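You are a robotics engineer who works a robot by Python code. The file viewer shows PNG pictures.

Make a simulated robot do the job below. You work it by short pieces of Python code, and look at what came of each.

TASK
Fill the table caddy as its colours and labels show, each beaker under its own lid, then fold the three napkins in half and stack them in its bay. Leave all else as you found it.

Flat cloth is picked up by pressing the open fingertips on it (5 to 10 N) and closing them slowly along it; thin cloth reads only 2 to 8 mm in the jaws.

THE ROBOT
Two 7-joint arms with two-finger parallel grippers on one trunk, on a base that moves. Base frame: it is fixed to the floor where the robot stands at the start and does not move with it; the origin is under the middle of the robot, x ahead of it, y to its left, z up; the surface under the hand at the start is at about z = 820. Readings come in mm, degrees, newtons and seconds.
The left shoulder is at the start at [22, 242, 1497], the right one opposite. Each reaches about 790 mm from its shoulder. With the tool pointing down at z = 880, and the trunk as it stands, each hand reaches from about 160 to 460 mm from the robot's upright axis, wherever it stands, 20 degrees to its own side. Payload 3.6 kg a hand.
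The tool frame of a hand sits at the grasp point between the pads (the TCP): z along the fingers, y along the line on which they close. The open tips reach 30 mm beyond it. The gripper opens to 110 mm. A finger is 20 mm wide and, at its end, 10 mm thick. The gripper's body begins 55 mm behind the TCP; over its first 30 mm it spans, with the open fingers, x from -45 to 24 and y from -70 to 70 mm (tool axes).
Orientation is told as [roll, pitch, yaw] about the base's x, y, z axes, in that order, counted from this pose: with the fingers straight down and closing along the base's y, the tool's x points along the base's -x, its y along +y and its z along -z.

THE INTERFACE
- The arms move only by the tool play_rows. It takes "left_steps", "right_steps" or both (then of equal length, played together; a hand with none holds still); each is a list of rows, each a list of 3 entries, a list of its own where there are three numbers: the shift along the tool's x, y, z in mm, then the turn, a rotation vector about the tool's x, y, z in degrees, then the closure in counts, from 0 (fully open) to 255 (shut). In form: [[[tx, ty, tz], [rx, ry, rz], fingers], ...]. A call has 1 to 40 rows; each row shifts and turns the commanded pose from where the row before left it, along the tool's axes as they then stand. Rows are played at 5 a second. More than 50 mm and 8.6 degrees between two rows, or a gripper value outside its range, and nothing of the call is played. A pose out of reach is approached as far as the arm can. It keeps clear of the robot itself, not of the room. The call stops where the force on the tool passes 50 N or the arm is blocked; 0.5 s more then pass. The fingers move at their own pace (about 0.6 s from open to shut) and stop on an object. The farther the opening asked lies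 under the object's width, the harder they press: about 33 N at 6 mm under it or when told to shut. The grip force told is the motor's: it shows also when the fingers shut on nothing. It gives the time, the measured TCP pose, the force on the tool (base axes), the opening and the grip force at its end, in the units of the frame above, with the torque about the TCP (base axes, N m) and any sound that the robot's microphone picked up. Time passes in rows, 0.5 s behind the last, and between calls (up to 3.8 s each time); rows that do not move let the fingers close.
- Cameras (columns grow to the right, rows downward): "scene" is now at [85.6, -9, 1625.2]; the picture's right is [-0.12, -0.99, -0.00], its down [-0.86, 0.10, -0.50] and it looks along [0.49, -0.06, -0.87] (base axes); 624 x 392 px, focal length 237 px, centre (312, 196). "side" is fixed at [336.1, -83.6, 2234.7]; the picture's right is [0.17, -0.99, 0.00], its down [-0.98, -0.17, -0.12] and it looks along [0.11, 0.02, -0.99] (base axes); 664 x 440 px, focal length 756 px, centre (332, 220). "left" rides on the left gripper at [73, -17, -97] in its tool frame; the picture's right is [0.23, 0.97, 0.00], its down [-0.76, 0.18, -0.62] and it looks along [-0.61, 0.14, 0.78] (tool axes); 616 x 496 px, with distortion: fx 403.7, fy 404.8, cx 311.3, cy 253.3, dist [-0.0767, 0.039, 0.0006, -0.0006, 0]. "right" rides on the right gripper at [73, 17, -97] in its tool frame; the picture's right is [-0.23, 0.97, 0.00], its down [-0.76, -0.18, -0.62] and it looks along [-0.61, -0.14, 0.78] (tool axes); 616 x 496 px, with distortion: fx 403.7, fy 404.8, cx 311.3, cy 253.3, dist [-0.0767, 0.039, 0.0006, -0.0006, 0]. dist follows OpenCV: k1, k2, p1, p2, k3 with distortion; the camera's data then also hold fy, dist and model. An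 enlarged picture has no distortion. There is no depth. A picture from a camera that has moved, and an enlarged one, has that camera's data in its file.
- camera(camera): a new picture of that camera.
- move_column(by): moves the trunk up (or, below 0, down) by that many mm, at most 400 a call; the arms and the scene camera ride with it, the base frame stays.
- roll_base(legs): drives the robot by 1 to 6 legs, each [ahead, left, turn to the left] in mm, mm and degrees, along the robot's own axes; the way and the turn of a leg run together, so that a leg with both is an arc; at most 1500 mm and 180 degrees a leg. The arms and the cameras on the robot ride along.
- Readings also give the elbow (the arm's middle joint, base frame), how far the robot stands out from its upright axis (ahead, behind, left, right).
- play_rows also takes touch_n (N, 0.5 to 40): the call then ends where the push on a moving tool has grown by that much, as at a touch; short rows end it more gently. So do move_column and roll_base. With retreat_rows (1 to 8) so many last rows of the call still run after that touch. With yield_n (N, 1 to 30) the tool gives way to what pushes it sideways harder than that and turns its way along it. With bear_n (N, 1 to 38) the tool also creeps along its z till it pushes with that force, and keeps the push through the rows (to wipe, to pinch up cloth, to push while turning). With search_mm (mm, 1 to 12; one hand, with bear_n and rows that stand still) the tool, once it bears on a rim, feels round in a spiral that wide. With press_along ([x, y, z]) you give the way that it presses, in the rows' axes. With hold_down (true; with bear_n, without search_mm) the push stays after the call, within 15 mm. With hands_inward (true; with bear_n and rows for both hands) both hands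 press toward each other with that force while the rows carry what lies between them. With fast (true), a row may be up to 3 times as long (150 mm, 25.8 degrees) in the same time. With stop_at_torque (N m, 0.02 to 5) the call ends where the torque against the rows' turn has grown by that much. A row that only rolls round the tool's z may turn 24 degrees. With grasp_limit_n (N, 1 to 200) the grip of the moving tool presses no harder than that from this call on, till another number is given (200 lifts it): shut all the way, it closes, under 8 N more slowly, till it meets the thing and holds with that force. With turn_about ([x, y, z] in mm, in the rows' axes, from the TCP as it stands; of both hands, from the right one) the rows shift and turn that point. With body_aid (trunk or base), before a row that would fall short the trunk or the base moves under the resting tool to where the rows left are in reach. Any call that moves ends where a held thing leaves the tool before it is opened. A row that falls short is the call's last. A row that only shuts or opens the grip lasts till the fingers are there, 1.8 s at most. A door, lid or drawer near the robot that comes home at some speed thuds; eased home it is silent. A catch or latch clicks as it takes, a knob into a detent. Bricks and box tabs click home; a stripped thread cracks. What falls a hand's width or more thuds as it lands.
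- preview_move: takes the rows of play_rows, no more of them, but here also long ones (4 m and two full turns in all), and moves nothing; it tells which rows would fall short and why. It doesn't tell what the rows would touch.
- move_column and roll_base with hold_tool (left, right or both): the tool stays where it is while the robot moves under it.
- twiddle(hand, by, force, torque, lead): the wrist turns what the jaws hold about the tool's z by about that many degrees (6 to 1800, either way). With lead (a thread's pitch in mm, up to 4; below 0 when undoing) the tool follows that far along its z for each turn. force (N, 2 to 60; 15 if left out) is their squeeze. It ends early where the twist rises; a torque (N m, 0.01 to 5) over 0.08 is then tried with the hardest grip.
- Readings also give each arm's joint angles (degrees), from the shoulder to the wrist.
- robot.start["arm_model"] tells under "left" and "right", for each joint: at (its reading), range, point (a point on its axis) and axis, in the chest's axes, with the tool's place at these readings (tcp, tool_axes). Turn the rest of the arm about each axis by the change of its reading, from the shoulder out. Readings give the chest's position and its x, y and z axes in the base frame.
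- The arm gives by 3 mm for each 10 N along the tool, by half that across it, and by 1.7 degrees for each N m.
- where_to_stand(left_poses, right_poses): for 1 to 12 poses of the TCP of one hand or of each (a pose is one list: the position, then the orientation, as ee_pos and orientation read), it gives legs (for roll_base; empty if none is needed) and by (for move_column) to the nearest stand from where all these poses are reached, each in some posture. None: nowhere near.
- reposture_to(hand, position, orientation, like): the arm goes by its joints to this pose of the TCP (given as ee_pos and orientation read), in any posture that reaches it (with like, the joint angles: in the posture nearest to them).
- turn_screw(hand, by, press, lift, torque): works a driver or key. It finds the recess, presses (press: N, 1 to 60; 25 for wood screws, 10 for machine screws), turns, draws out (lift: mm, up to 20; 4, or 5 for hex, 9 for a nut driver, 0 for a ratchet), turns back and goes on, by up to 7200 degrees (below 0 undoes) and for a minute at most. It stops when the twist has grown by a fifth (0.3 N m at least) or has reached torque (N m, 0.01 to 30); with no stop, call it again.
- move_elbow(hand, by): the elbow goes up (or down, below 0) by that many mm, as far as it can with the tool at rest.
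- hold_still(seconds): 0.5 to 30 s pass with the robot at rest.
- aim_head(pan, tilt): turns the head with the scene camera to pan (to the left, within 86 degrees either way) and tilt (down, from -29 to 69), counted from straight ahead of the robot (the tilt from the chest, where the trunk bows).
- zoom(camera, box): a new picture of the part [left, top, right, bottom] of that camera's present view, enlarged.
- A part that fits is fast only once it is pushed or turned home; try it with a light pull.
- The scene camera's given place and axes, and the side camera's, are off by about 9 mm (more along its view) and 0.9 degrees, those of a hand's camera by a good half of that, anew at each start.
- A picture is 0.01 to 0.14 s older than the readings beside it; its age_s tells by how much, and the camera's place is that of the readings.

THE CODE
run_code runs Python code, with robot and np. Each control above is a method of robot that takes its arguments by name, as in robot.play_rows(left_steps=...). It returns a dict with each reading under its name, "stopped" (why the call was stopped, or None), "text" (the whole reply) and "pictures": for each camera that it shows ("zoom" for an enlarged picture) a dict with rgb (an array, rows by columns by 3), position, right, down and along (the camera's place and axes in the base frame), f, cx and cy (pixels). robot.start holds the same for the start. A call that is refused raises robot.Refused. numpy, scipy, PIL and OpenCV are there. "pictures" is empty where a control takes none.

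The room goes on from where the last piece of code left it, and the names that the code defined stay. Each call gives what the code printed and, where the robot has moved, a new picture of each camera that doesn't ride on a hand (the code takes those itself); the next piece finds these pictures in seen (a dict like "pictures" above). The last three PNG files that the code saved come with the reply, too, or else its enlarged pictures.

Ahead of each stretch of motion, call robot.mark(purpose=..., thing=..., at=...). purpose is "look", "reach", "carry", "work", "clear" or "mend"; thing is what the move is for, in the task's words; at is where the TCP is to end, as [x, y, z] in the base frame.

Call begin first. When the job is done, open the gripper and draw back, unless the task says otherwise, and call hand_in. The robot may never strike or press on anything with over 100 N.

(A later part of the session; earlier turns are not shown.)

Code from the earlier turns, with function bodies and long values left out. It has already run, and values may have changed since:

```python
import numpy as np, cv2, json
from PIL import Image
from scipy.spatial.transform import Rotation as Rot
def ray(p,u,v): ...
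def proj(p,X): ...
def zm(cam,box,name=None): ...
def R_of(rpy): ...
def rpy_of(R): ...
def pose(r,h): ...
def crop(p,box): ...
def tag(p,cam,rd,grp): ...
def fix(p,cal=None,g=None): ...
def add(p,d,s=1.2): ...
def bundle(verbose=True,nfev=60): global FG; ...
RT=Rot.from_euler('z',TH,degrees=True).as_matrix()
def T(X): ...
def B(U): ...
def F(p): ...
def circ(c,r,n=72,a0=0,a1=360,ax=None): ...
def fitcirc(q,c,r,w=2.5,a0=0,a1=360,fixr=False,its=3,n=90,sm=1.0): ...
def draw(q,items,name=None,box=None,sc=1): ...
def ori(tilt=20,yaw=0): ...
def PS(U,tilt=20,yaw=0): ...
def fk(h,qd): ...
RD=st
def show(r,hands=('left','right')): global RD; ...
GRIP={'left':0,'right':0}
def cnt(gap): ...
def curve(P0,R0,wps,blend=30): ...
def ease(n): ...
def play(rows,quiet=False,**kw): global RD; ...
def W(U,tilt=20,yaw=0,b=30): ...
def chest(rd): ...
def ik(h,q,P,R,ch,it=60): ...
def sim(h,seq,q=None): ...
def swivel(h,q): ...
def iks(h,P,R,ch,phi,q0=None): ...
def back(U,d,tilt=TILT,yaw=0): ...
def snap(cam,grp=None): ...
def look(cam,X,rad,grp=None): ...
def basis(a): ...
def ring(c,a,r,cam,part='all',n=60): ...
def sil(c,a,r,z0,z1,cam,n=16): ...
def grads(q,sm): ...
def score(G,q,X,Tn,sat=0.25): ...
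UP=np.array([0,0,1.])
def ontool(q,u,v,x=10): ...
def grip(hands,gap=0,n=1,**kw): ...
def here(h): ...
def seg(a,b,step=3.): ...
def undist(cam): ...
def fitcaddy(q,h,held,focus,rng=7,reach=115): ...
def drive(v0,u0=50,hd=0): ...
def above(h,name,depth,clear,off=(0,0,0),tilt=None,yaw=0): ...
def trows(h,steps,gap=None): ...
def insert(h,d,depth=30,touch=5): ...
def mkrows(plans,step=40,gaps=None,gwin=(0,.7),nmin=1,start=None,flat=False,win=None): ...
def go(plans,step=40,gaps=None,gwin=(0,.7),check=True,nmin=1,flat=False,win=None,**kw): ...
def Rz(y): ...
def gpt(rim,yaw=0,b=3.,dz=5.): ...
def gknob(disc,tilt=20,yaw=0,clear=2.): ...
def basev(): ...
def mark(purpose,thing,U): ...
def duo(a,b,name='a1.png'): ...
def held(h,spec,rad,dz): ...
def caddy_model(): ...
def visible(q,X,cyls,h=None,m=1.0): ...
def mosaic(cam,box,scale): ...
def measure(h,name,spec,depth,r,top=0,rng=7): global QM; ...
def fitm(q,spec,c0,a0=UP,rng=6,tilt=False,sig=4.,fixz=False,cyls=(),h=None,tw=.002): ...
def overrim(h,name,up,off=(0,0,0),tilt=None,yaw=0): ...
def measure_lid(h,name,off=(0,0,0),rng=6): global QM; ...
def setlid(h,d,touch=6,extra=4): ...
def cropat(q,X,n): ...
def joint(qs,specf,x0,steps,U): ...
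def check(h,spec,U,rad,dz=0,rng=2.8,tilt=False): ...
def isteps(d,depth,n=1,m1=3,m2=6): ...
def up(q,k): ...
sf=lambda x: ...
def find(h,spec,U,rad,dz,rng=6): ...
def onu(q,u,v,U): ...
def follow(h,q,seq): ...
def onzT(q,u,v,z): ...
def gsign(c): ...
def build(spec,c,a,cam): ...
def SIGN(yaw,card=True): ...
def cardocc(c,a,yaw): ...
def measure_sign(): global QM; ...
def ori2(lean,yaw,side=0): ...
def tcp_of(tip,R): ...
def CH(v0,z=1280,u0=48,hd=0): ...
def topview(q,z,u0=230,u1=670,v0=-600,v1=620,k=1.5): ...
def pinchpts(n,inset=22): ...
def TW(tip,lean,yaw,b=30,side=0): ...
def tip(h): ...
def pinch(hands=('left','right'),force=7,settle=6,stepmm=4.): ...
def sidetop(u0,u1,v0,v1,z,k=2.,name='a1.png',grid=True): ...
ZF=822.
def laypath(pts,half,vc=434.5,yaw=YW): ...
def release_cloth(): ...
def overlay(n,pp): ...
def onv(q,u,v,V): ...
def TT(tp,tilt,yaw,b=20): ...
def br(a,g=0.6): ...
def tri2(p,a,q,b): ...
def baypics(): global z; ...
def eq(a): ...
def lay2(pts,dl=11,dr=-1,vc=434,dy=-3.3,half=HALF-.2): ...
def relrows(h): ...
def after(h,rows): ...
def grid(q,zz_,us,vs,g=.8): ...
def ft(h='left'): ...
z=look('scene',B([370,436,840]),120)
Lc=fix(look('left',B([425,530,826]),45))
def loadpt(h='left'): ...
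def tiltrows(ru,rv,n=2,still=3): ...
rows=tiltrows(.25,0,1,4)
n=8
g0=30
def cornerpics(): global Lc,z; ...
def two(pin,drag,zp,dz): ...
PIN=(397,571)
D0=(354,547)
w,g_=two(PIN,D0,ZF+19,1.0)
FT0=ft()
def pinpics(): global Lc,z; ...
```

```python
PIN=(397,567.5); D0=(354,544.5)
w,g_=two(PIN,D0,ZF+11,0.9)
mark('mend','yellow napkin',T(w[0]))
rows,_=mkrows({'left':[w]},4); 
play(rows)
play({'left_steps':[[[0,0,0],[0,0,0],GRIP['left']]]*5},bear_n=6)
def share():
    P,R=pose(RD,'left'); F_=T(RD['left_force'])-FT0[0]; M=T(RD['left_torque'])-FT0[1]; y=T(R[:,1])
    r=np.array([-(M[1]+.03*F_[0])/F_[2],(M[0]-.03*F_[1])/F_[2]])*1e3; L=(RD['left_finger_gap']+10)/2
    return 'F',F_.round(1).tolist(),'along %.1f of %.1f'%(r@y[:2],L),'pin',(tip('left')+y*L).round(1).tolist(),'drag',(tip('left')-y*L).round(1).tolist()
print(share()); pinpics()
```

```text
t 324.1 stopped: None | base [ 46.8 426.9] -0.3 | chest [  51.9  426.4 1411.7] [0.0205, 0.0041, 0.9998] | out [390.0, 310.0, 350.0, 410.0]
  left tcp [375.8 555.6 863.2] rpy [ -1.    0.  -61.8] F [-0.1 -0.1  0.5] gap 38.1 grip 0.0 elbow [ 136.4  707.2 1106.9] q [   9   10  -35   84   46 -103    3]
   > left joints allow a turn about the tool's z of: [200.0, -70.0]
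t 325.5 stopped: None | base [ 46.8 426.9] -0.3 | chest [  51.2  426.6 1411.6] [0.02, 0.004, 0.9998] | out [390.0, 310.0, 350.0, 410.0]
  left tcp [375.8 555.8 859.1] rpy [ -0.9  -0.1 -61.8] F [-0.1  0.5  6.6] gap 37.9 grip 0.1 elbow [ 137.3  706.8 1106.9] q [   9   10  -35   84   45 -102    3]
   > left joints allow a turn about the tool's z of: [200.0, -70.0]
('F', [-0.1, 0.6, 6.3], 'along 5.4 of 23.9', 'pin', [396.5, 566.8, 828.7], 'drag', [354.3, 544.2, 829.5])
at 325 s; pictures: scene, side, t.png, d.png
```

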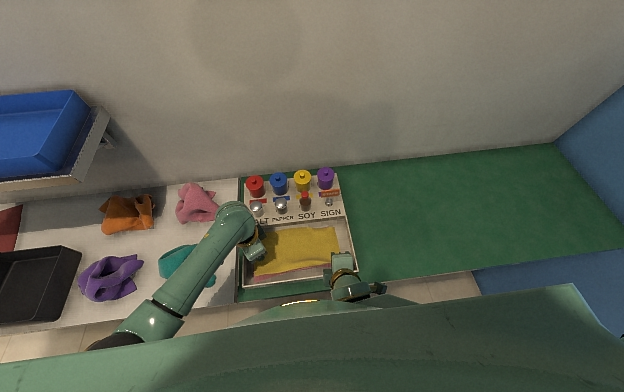

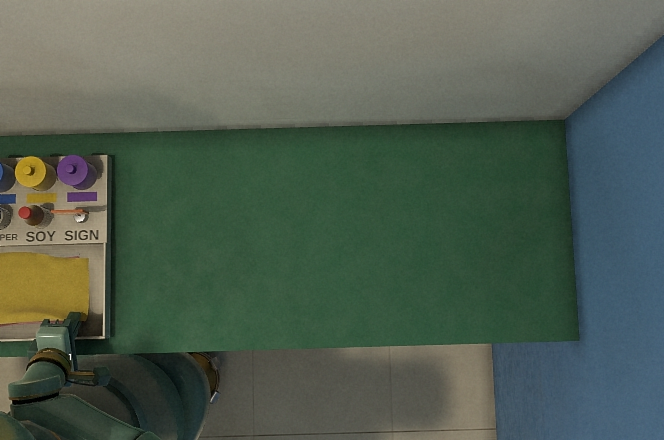

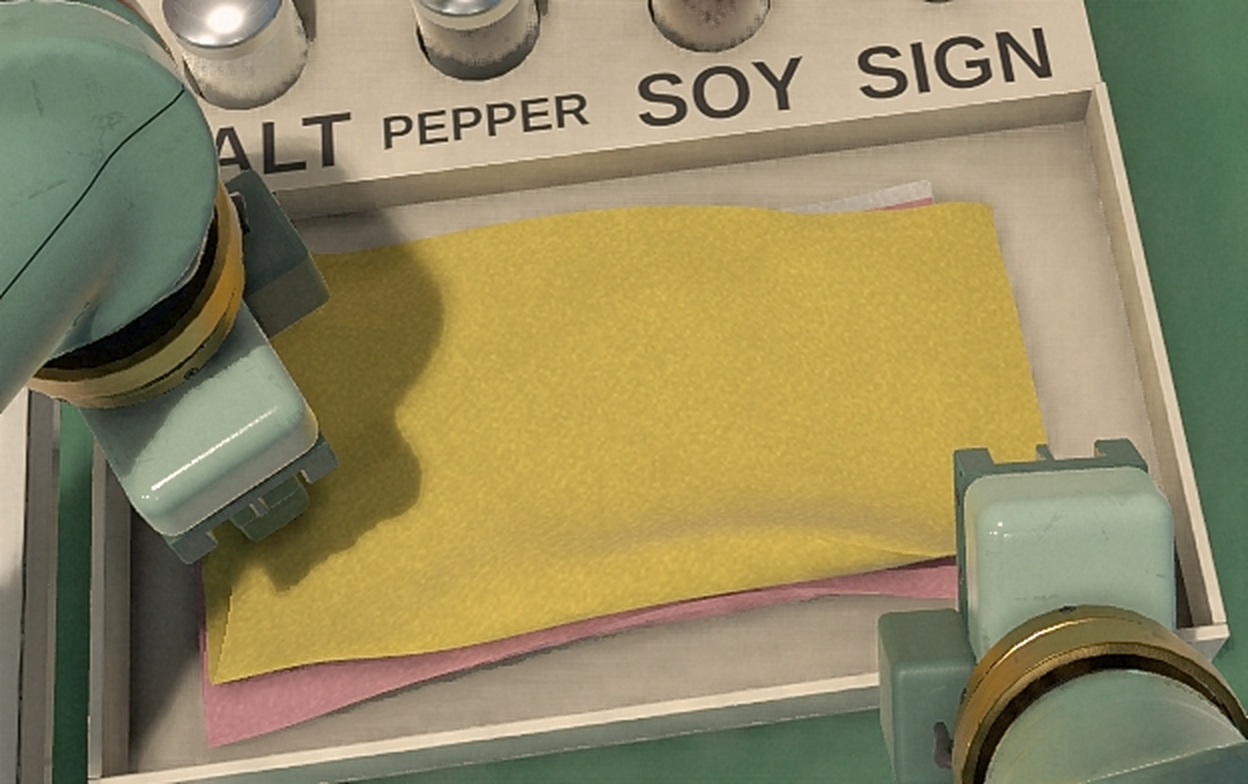

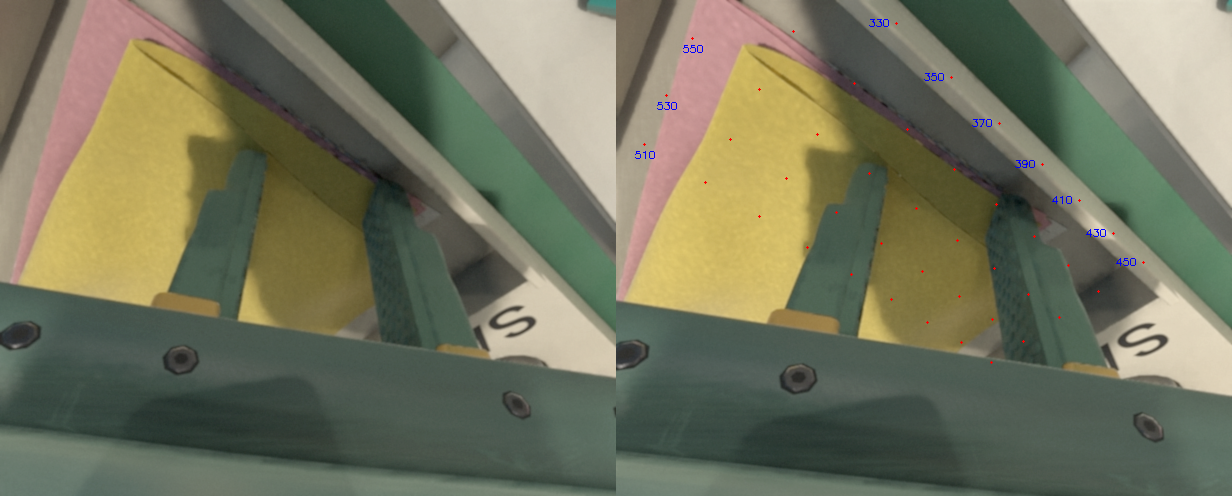

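```python
def spread(Da,Db,n,dz=.8):
    (P,R,_),g=two(PIN,Da,ZF+7,dz); rows=[]
    for i in range(n):
        (P2,R2,_),g=two(PIN,np.array(Da)+(np.array(Db)-np.array(Da))*(i+1)/n,ZF+7,dz)
        rows.append([[float(x) for x in R.T@(P2-P)],[float(x) for x in np.degrees(Rot.from_matrix(R.T@R2).as_rotvec())],cnt(g-1)]); P,R=P2,R2
    return {'left_steps':rows}
D1=(339,546)
mark('mend','yellow napkin',[368,557,ZF+37])
play(spread(D0,D1,4),bear_n=6)
print(share()); pinpics()
```

```text
t 326.8 stopped: None | base [ 46.8 426.9] -0.3 | chest [  51.7  426.5 1411.6] [0.0203, 0.004, 0.9998] | out [390.0, 310.0, 360.0, 410.0]
  left tcp [369.5 556.  859.4] rpy [ -0.9  -0.1 -69.5] F [ 1.7 -0.2  6.2] gap 50.7 grip 0.1 elbow [ 136.2  715.3 1108. ] q [   9   12  -37   85   46 -102   -3]
   > left joints allow a turn about the tool's z of: [190.0, -70.0]
('F', [1.7, -0.1, 5.9], 'along 0.2 of 30.4', 'pin', [397.5, 566.4, 828.9], 'drag', [340.7, 545.1, 829.9])
at 327 s; pictures: scene, side, t.png, d.png
```

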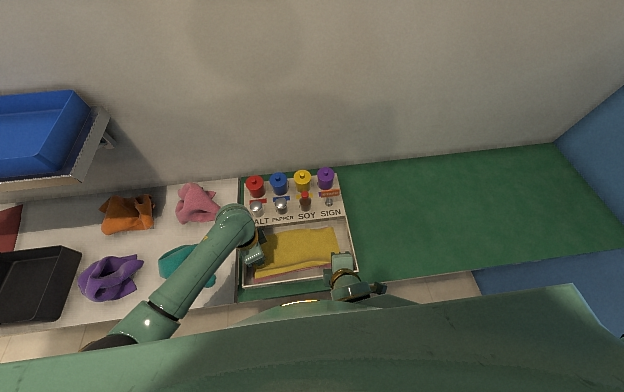

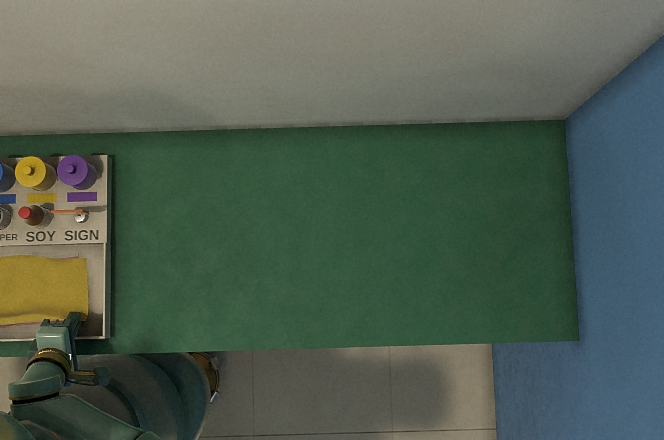

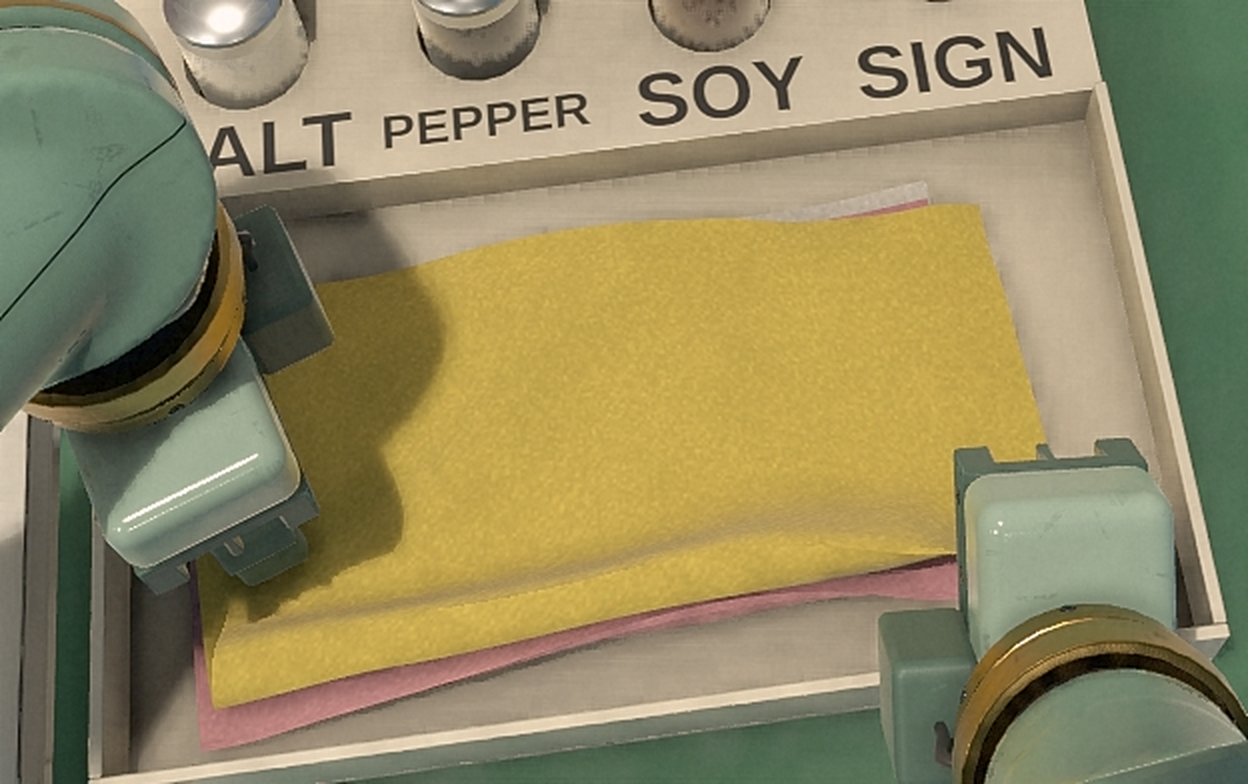

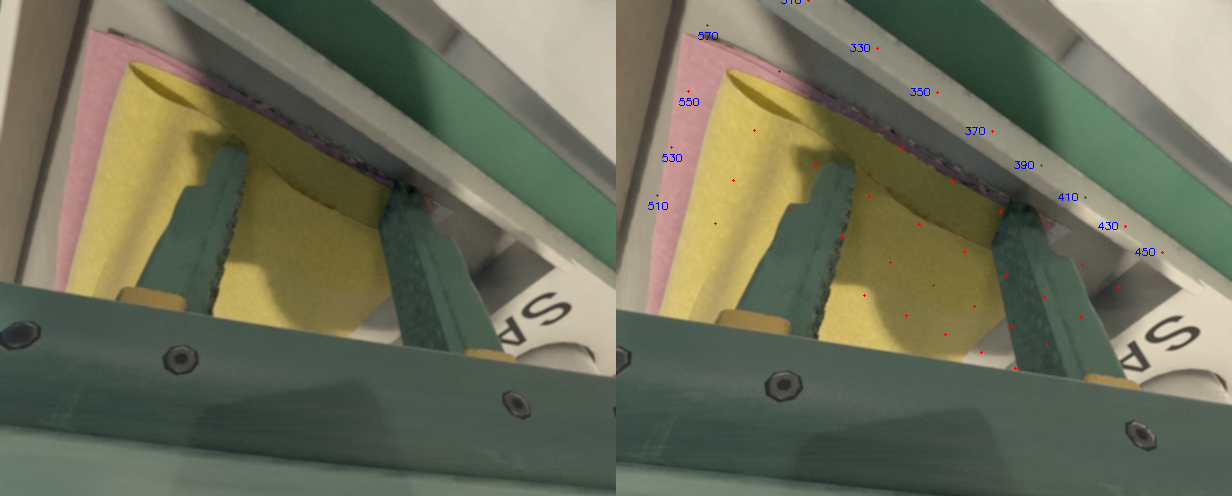

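```python
D2=(319,550)
mark('mend','yellow napkin',[358,559,ZF+37])
play(spread(D1,D2,5,dz=.85),bear_n=6)
print(share()); pinpics()
```

```text
t 328.2 stopped: None | base [ 46.8 426.9] -0.3 | chest [  51.7  426.6 1411.6] [0.0203, 0.0041, 0.9998] | out [380.0, 310.0, 370.0, 410.0]
  left tcp [359.7 558.4 859.4] rpy [ -0.5  -0.3 -77. ] F [ 1.7 -0.9  5.6] gap 68.7 grip 0.1 elbow [ 131.1  725.4 1109.1] q [   8   14  -39   87   47 -101   -8]
   > left joints allow a turn about the tool's z of: [180.0, -80.0]
('F', [1.7, -0.8, 5.3], 'along -13.6 of 39.4', 'pin', [397.8, 567.1, 829.1], 'drag', [321.1, 549.4, 829.7])
at 328 s; pictures: scene, side, t.png, d.png
```

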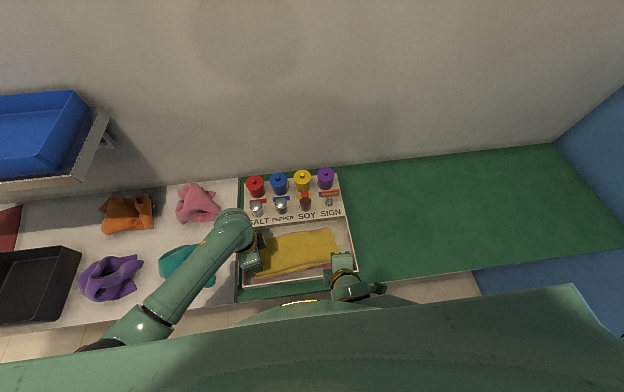

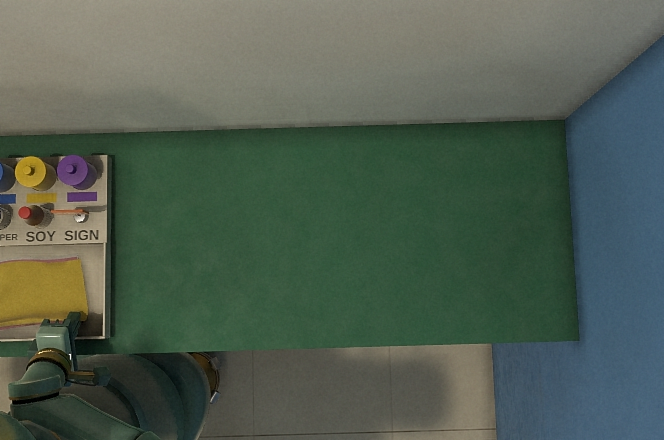

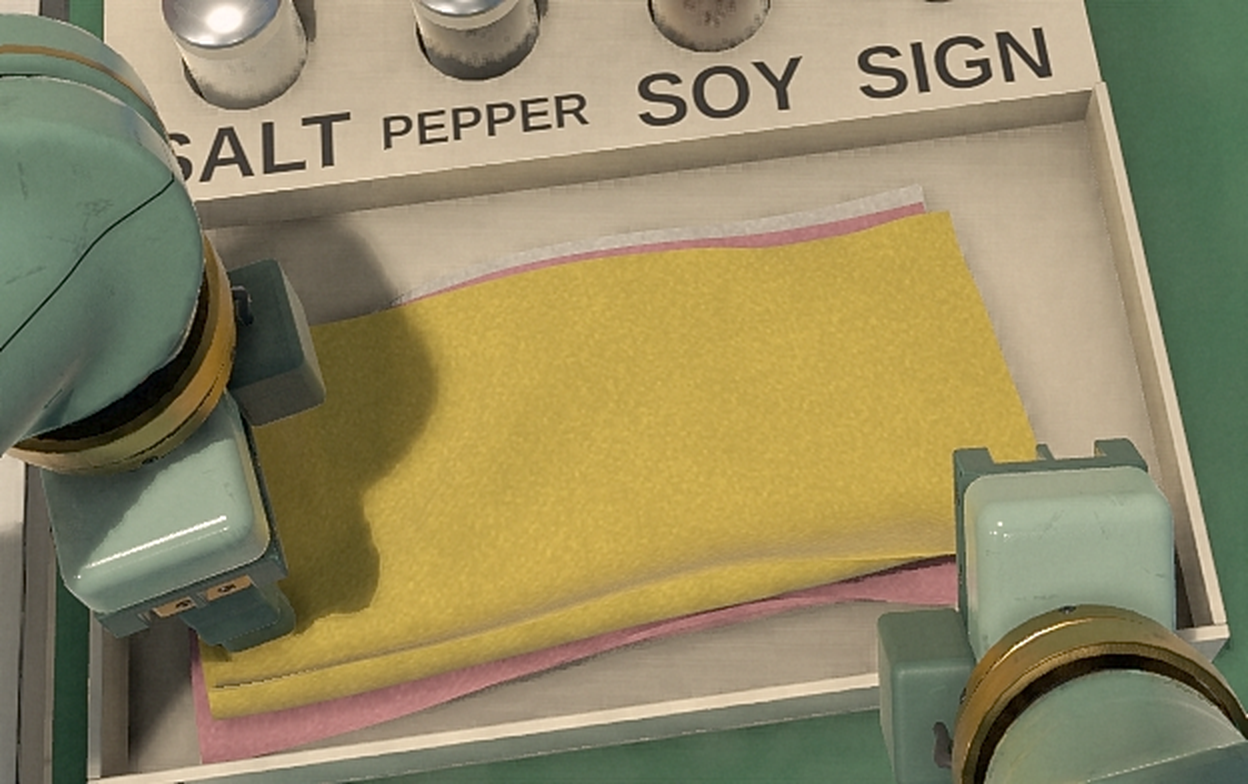

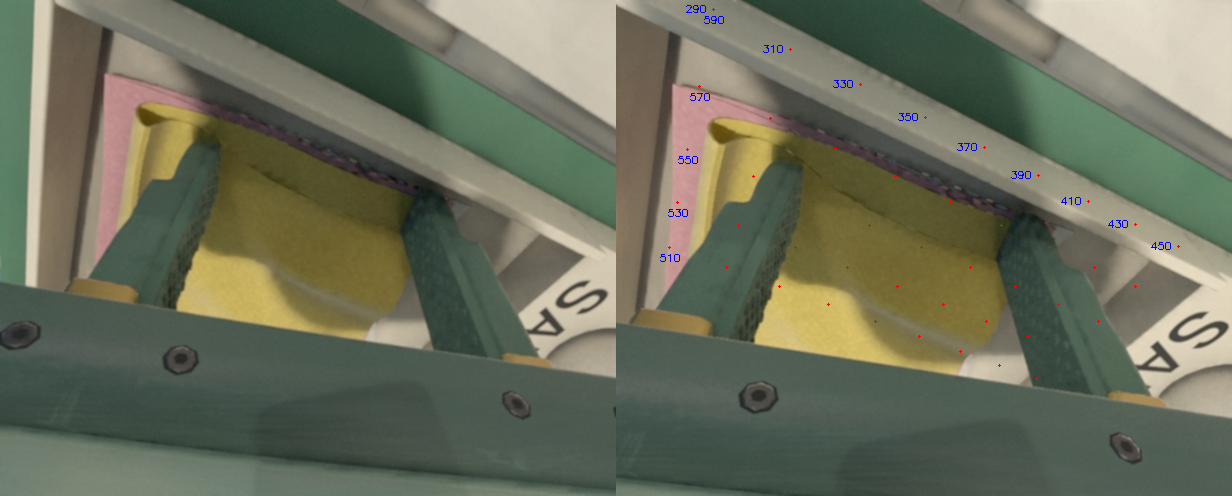

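```python
def onefinger(D,tilt,b=4,hd=12.7):
    y=np.array([np.cos(np.radians(hd))*np.cos(np.radians(tilt)),np.sin(np.radians(hd))*np.cos(np.radians(tilt)),np.sin(np.radians(tilt))])
    zt=np.array([0,0,-1.]); zt-=y*(zt@y); zt/=np.linalg.norm(zt); R=RT@np.stack([np.cross(y,zt),y,zt],1)
    return (B(np.array(D)+y*(RD['left_finger_gap']+10)/2)-30*R[:,2],R,b)
mark('mend','yellow napkin',[336,560,ZF+42])
go({'left':[onefinger([320.5,549.5,830.6],6,2),onefinger([316,550,840],8,4),onefinger([305,551,839.5],8,4),onefinger([302,551,834],8,0)]},step=10)
print(share())
P,R=pose(RD,'left'); dn=R.T@np.array([0,0,-2.5])
play({'left_steps':[[[float(x) for x in dn],[0,0,0],GRIP['left']]]*3},touch_n=4)
print(share()); pinpics()
```

```text
t 330.3 stopped: None | base [ 46.8 426.9] -0.3 | chest [  51.7  426.6 1411.6] [0.0204, 0.0041, 0.9998] | out [340.0, 310.0, 390.0, 410.0]
  left tcp [333.6 558.8 867.2] rpy [  7.8   0.1 -77.6] F [ 0.1 -0.2  0.5] gap 68.7 grip 0.1 elbow [  95.8  743.3 1108.1] q [  2  18 -43  97  36 -97  -4]
   > left joints allow a turn about the tool's z of: [230.0, -80.0]
('F', [0.1, -0.1, 0.2], 'along -144.1 of 39.4', 'pin', [375.7, 568.1, 842.8], 'drag', [299.5, 551.3, 832.1])
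t 331.5 stopped: stopped in row 3 (left hand): the force on the tool changed by as much as was asked; the commanded pose now lies on the row's line, as far along as the tool got | base [ 46.8 426.9] -0.3 | chest [  51.5  426.7 1411.5] [0.0202, 0.0041, 0.9998] | out [340.0, 310.0, 390.0, 410.0]
  left tcp [333.9 558.7 865.1] rpy [  7.7   0.1 -77.6] F [ 0.  -0.3  1.6] gap 68.7 grip 0.1 elbow [  96.8  742.9 1108. ] q [  2  17 -43  96  36 -97  -4]
   > left joints allow a turn about the tool's z of: [230.0, -80.0]
   > stopped in row 3 (left hand): the force on the tool changed by as much as was asked; the commanded pose now lies on the row's line, as far along as the tool got
('F', [0.1, -0.2, 1.3], 'along -66.1 of 39.4', 'pin', [375.9, 568.0, 840.6], 'drag', [299.7, 551.3, 830.1])
at 332 s; pictures: scene, side, t.png, d.png
```

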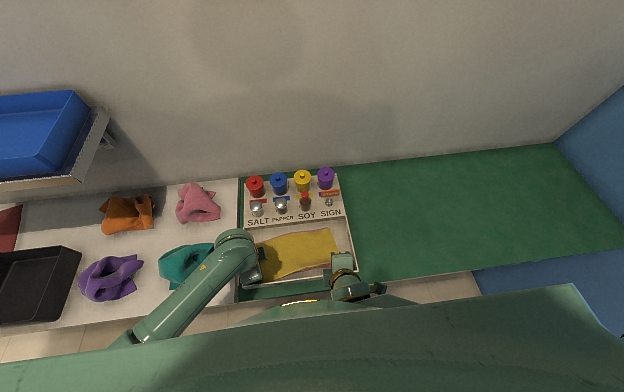

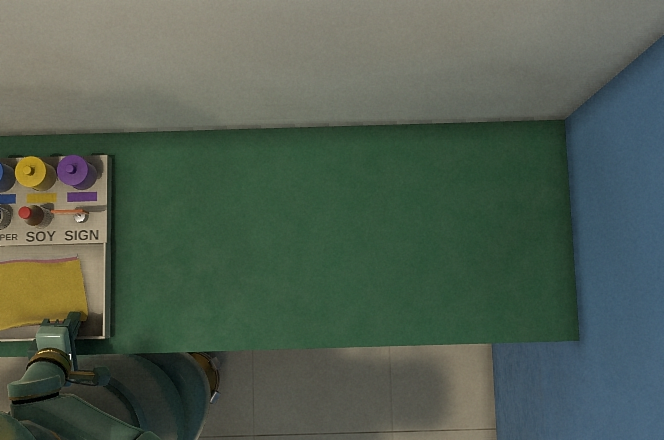

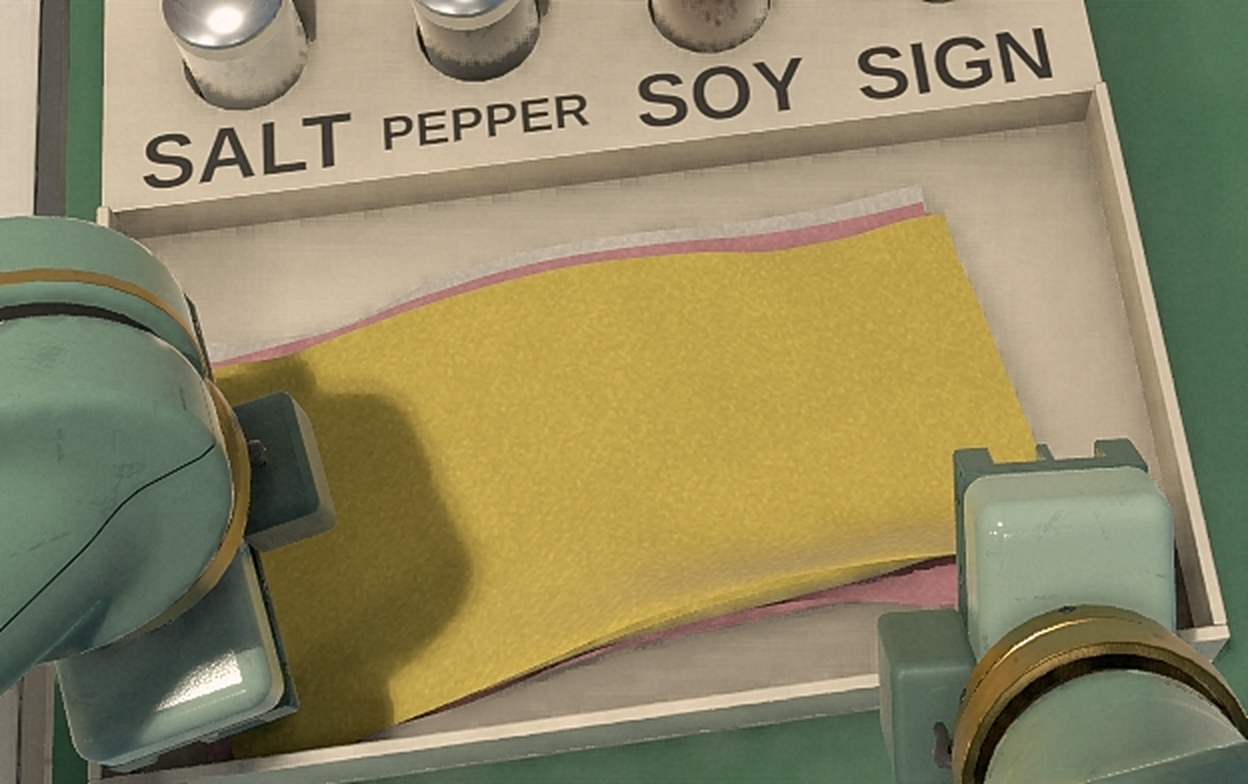

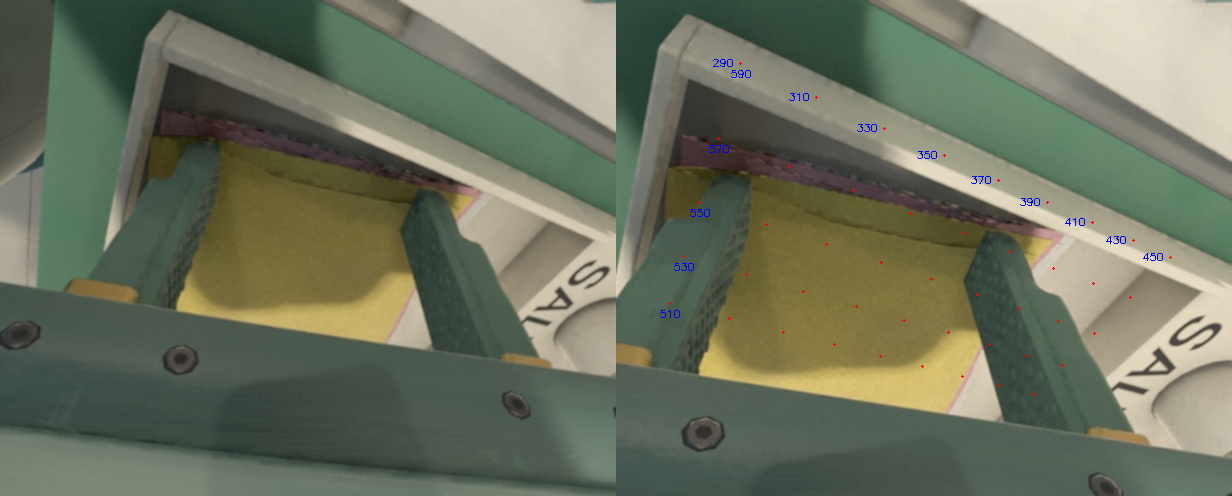

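```python
mark('clear','yellow napkin',[300,330,ZF+85])
rr=relrows('right'); P,R=pose(RD,'right'); upv=R.T@UP
rr+=[[[float(x) for x in np.array([0,0,-s])+upv*w_],[0,0,0],cnt(14)] for s,w_ in((5,10),(0,10))]
P,R=pose(RD,'left'); upv=R.T@UP
ll=[[[float(x) for x in upv*w_],[0,0,0],GRIP['left']] for w_ in(2,4,7,9,10,10,8,5)]
rows={'left_steps':ll,'right_steps':rr}; t=robot.preview_move(**rows)['text']; print(t); assert 'every row' in t
play(rows)
print(tip('left'),tip('right'))
z=look('scene',B([370,436,840]),120); Image.fromarray(br(z['rgb'],.8)).resize((1248,784),Image.LANCZOS).save('t.png')
duo(br(look('left',B([345,555,830]),85)['rgb'],.7)[:496],br(look('right',B([355,330,830]),70)['rgb'],.7)[:496],'d.png')
```

```text
every row is in reach
t 333.5 stopped: None | base [ 46.8 426.9] -0.3 | chest [  51.7  426.8 1411.6] [0.0203, 0.0041, 0.9998] | out [340.0, 310.0, 380.0, 420.0]
  left tcp [333.8 559.1 919.3] rpy [  7.8   0.1 -77.6] F [-0.  -0.2  0.2] gap 68.7 grip 0.0 elbow [  88.5  741.4 1106.8] q [   0   17  -39  108   42 -111    0]
  right tcp [278.9 329.6 917.3] rpy [-34.6  -2.3  87.1] F [-0.8 -0.3  0.9] gap 14.1 grip 0.0 elbow [  42.3   73.9 1119.7] q [ -7  26 -61 113  -3 -86   8]
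   > left joints allow a turn about the tool's z of: [230.0, -70.0]
   > right joints allow a turn about the tool's z of: [130.0, -260.0]
[337.7 560.  889.6] [296.  329.8 892.6]
at 334 s; pictures: scene, side, t.png, d.png
```

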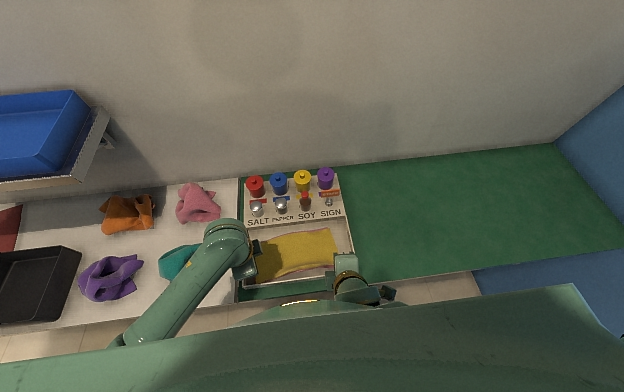

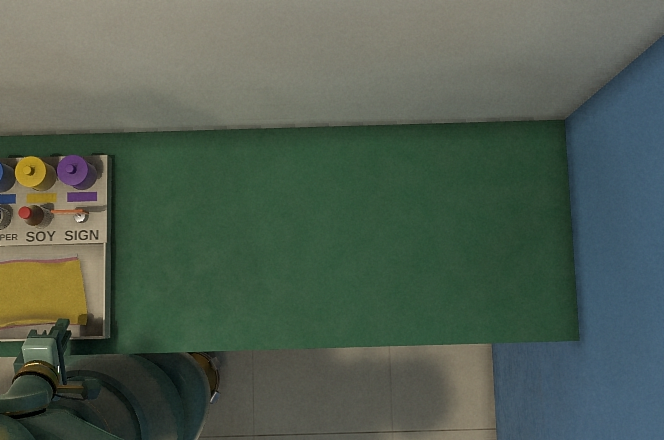

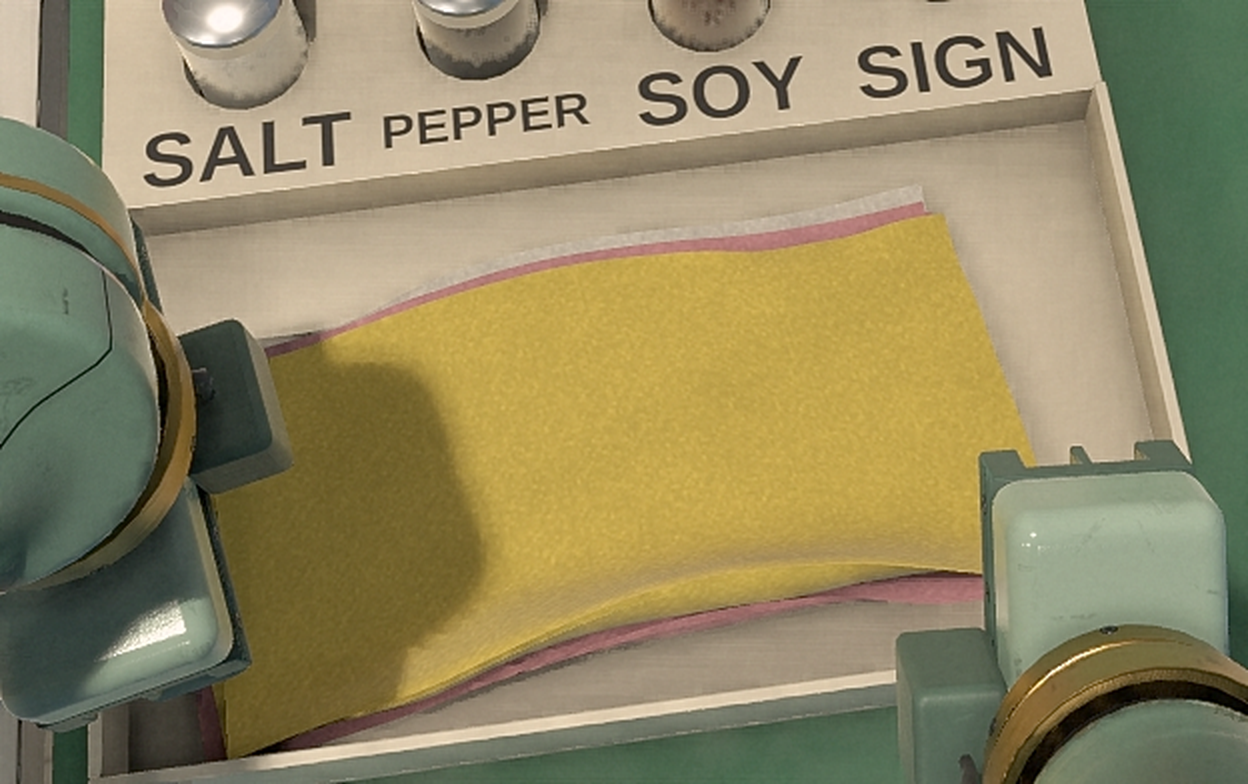

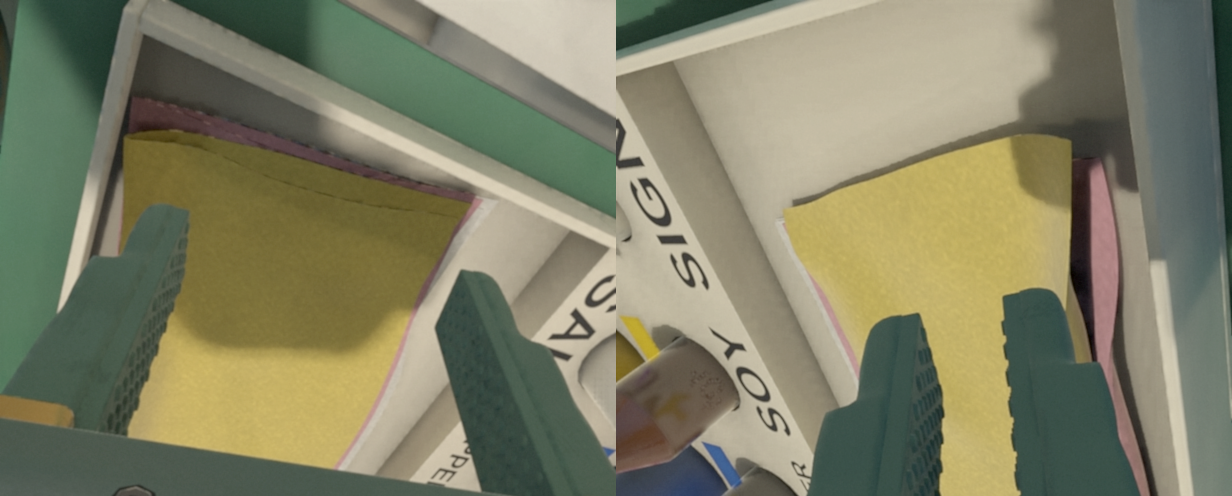

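```python
Rc=fix(look('right',B([325,330,835]),45)); Sd=fix(look('side',B([340,370,830]),60))
Image.fromarray(br(Rc['rgb'],.7)).resize((1232,1000),Image.LANCZOS).save('d.png')
Image.fromarray(br(Sd['rgb'],.7)).resize((1328,880),Image.LANCZOS).save('s.png')
Image.fromarray(br(snap('right')['rgb'],.7)).save('t.png')
```

```text
at 334 s; pictures: d.png, s.png, t.png
```

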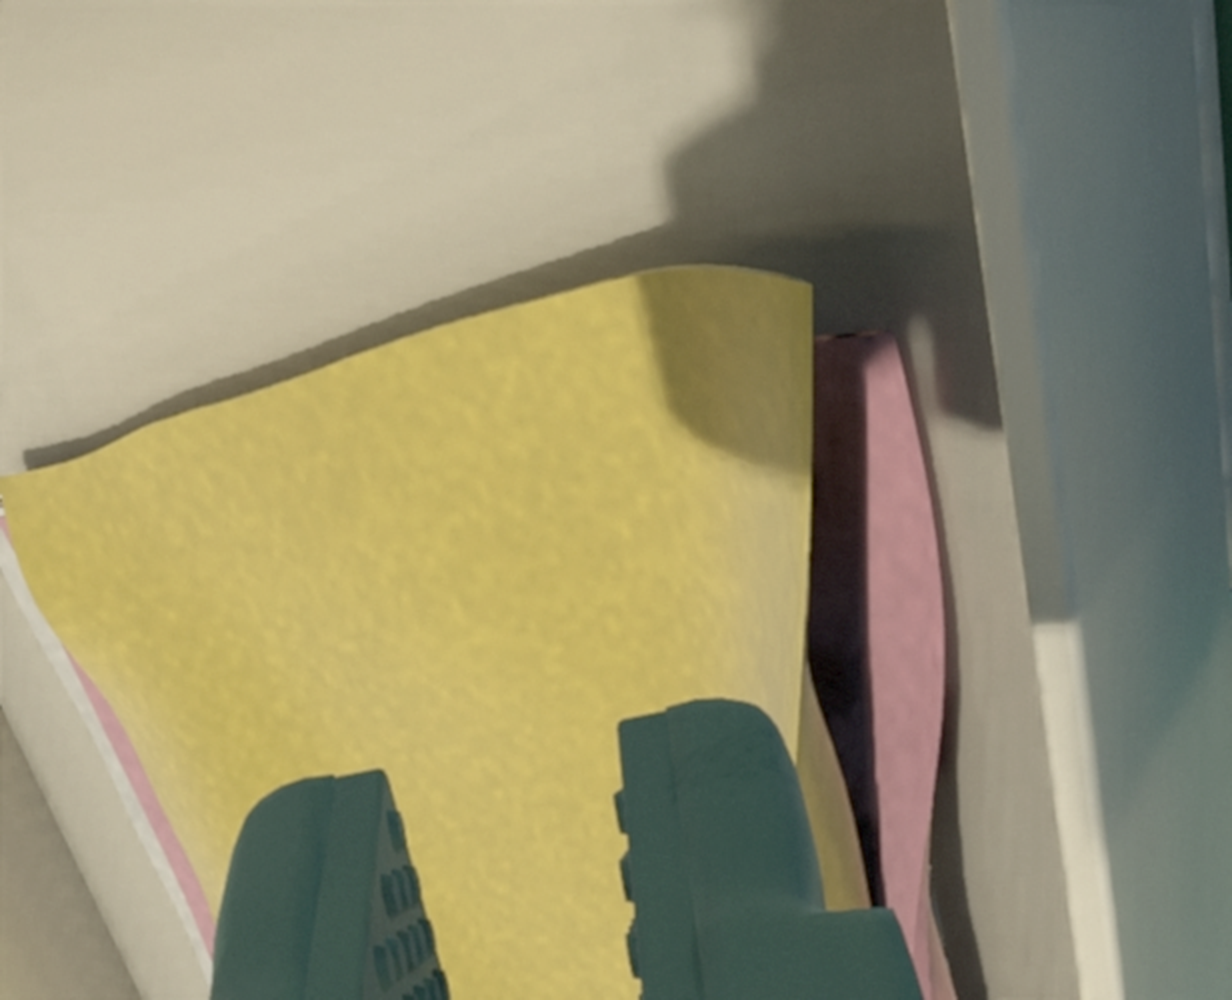

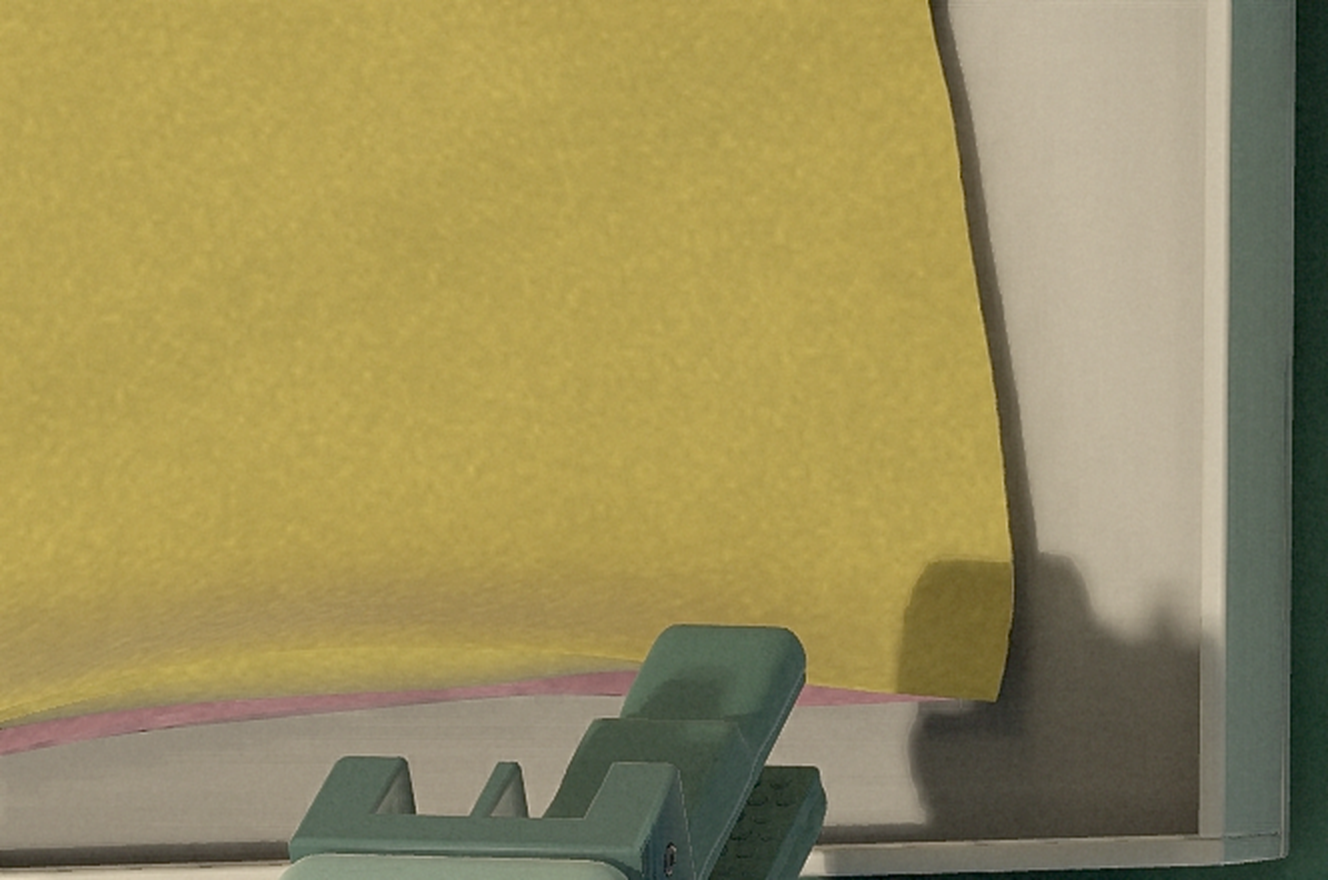

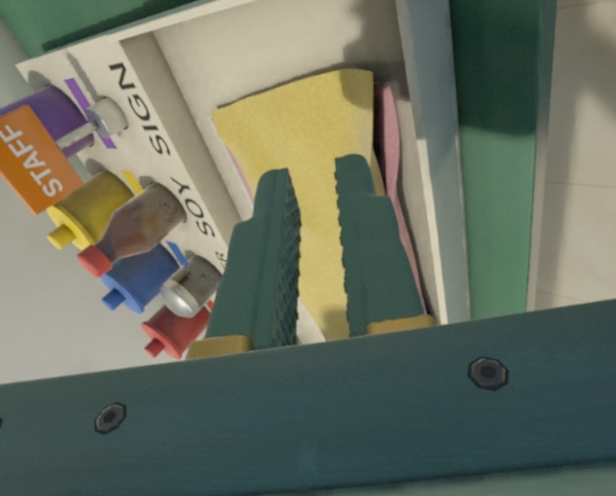

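```python
print('fold tip',tri2(Rc,(811/2,285/2),Sd,(999/2,701/2)))
# the crest, seen edge-on by the hand camera and from above by the side camera
for px,py in((850,688),(640,663),(500,652),(350,652),(200,665),(50,705)):
    o,d=ray(Sd,px/2,py/2); print(px,[ (zz_,T(o+d*(zz_-o[2])/d[2]).round(0)[:2].tolist(),(proj(Rc,o+d*(zz_-o[2])/d[2])*2).round().tolist()) for zz_ in(835,842,849)])
```

```text
fold tip (array([298.4, 312.5, 838. ]), 4.0)
850 [(835, [301.0, 339.0], [858.0, 599.0]), (842, [301.0, 336.0], [816.0, 612.0]), (849, [301.0, 334.0], [771.0, 626.0])]
640 [(835, [306.0, 371.0], [873.0, 900.0]), (842, [306.0, 369.0], [835.0, 918.0]), (849, [306.0, 366.0], [796.0, 937.0])]
500 [(835, [308.0, 393.0], [888.0, 1067.0]), (842, [308.0, 390.0], [854.0, 1088.0]), (849, [308.0, 388.0], [818.0, 1109.0])]
350 [(835, [309.0, 416.0], [916.0, 1226.0]), (842, [309.0, 413.0], [885.0, 1248.0]), (849, [309.0, 411.0], [852.0, 1271.0])]
200 [(835, [307.0, 439.0], [957.0, 1369.0]), (842, [307.0, 436.0], [928.0, 1393.0]), (849, [307.0, 434.0], [897.0, 1417.0])]
50 [(835, [302.0, 463.0], [1023.0, 1506.0]), (842, [302.0, 459.0], [997.0, 1531.0]), (849, [302.0, 456.0], [969.0, 1557.0])]
at 334 s; pictures: none, as the robot has not moved
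```

```python
mark('work','yellow napkin',[306,365,ZF+37])
P,R=pose(RD,'left')
pl={'right':[TW([323,360,ZF+40],18,90,12),TW([321,365,ZF+25],15,90,5),TW([315,365,ZF+13],15,90,0)],
    'left':[(B([335,590,975]),ori2(5,-78),20),(B([335,640,1000]),ori2(5,-78),0)]}
go(pl,step=22,gaps={'right':0,'left':110},gwin=(0,.6))
go({'right':[TW([314,365,ZF+4],15,90,0)]},step=3,touch_n=4,flat=True)
print(tip('right'))
z=look('scene',B([370,436,840]),120); Image.fromarray(br(z['rgb'],.8)).resize((1248,784),Image.LANCZOS).save('t.png')
duo(br(snap('left')['rgb'],.7)[:496],br(look('right',B([335,340,830]),60)['rgb'],.7)[:496],'d.png')
```

```text
t 335.7 stopped: None | base [ 46.8 426.9] -0.3 | chest [  51.8  426.7 1411.6] [0.0203, 0.0041, 0.9998] | out [360.0, 310.0, 420.0, 360.0]
  right tcp [307.3 365.6 863. ] rpy [-15.1   0.2  90. ] F [-0.4 -0.2  0.5] gap 0.0 grip 24.2 elbow [  93.3  133.7 1102.8] q [  2  14 -56  95  23 -91  -5]
  left tcp [ 336.   639.4 1000.1] rpy [  4.9  -0.7 -78. ] F [-0.2 -0.4  0.2] gap 109.7 grip 0.1 elbow [  77.7  782.6 1119. ] q [  -3   23  -22  124   67 -133    3]
   > left joints allow a turn about the tool's z of: [190.0, -80.0]
   > right joints allow a turn about the tool's z of: [80.0, -230.0]
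t 337.0 stopped: stopped in row 3 (right hand): the force on the tool changed by as much as was asked; the commanded pose now lies on the row's line, as far along as the tool got | base [ 46.8 426.9] -0.3 | chest [  51.6  426.9 1411.6] [0.0202, 0.0042, 0.9998] | out [360.0, 310.0, 420.0, 360.0]
  right tcp [307.2 365.6 858.8] rpy [-15.1   0.2  90. ] F [-0.6 -0.3  2.6] gap 0.0 grip 24.4 elbow [  94.5  134.5 1102.9] q [  3  14 -56  94  23 -90  -6]
   > right joints allow a turn about the tool's z of: [80.0, -230.0]
   > stopped in row 3 (right hand): the force on the tool changed by as much as was asked; the commanded pose now lies on the row's line, as far along as the tool got
[315.  365.5 829.8]
at 337 s; pictures: scene, side, t.png, d.png
```

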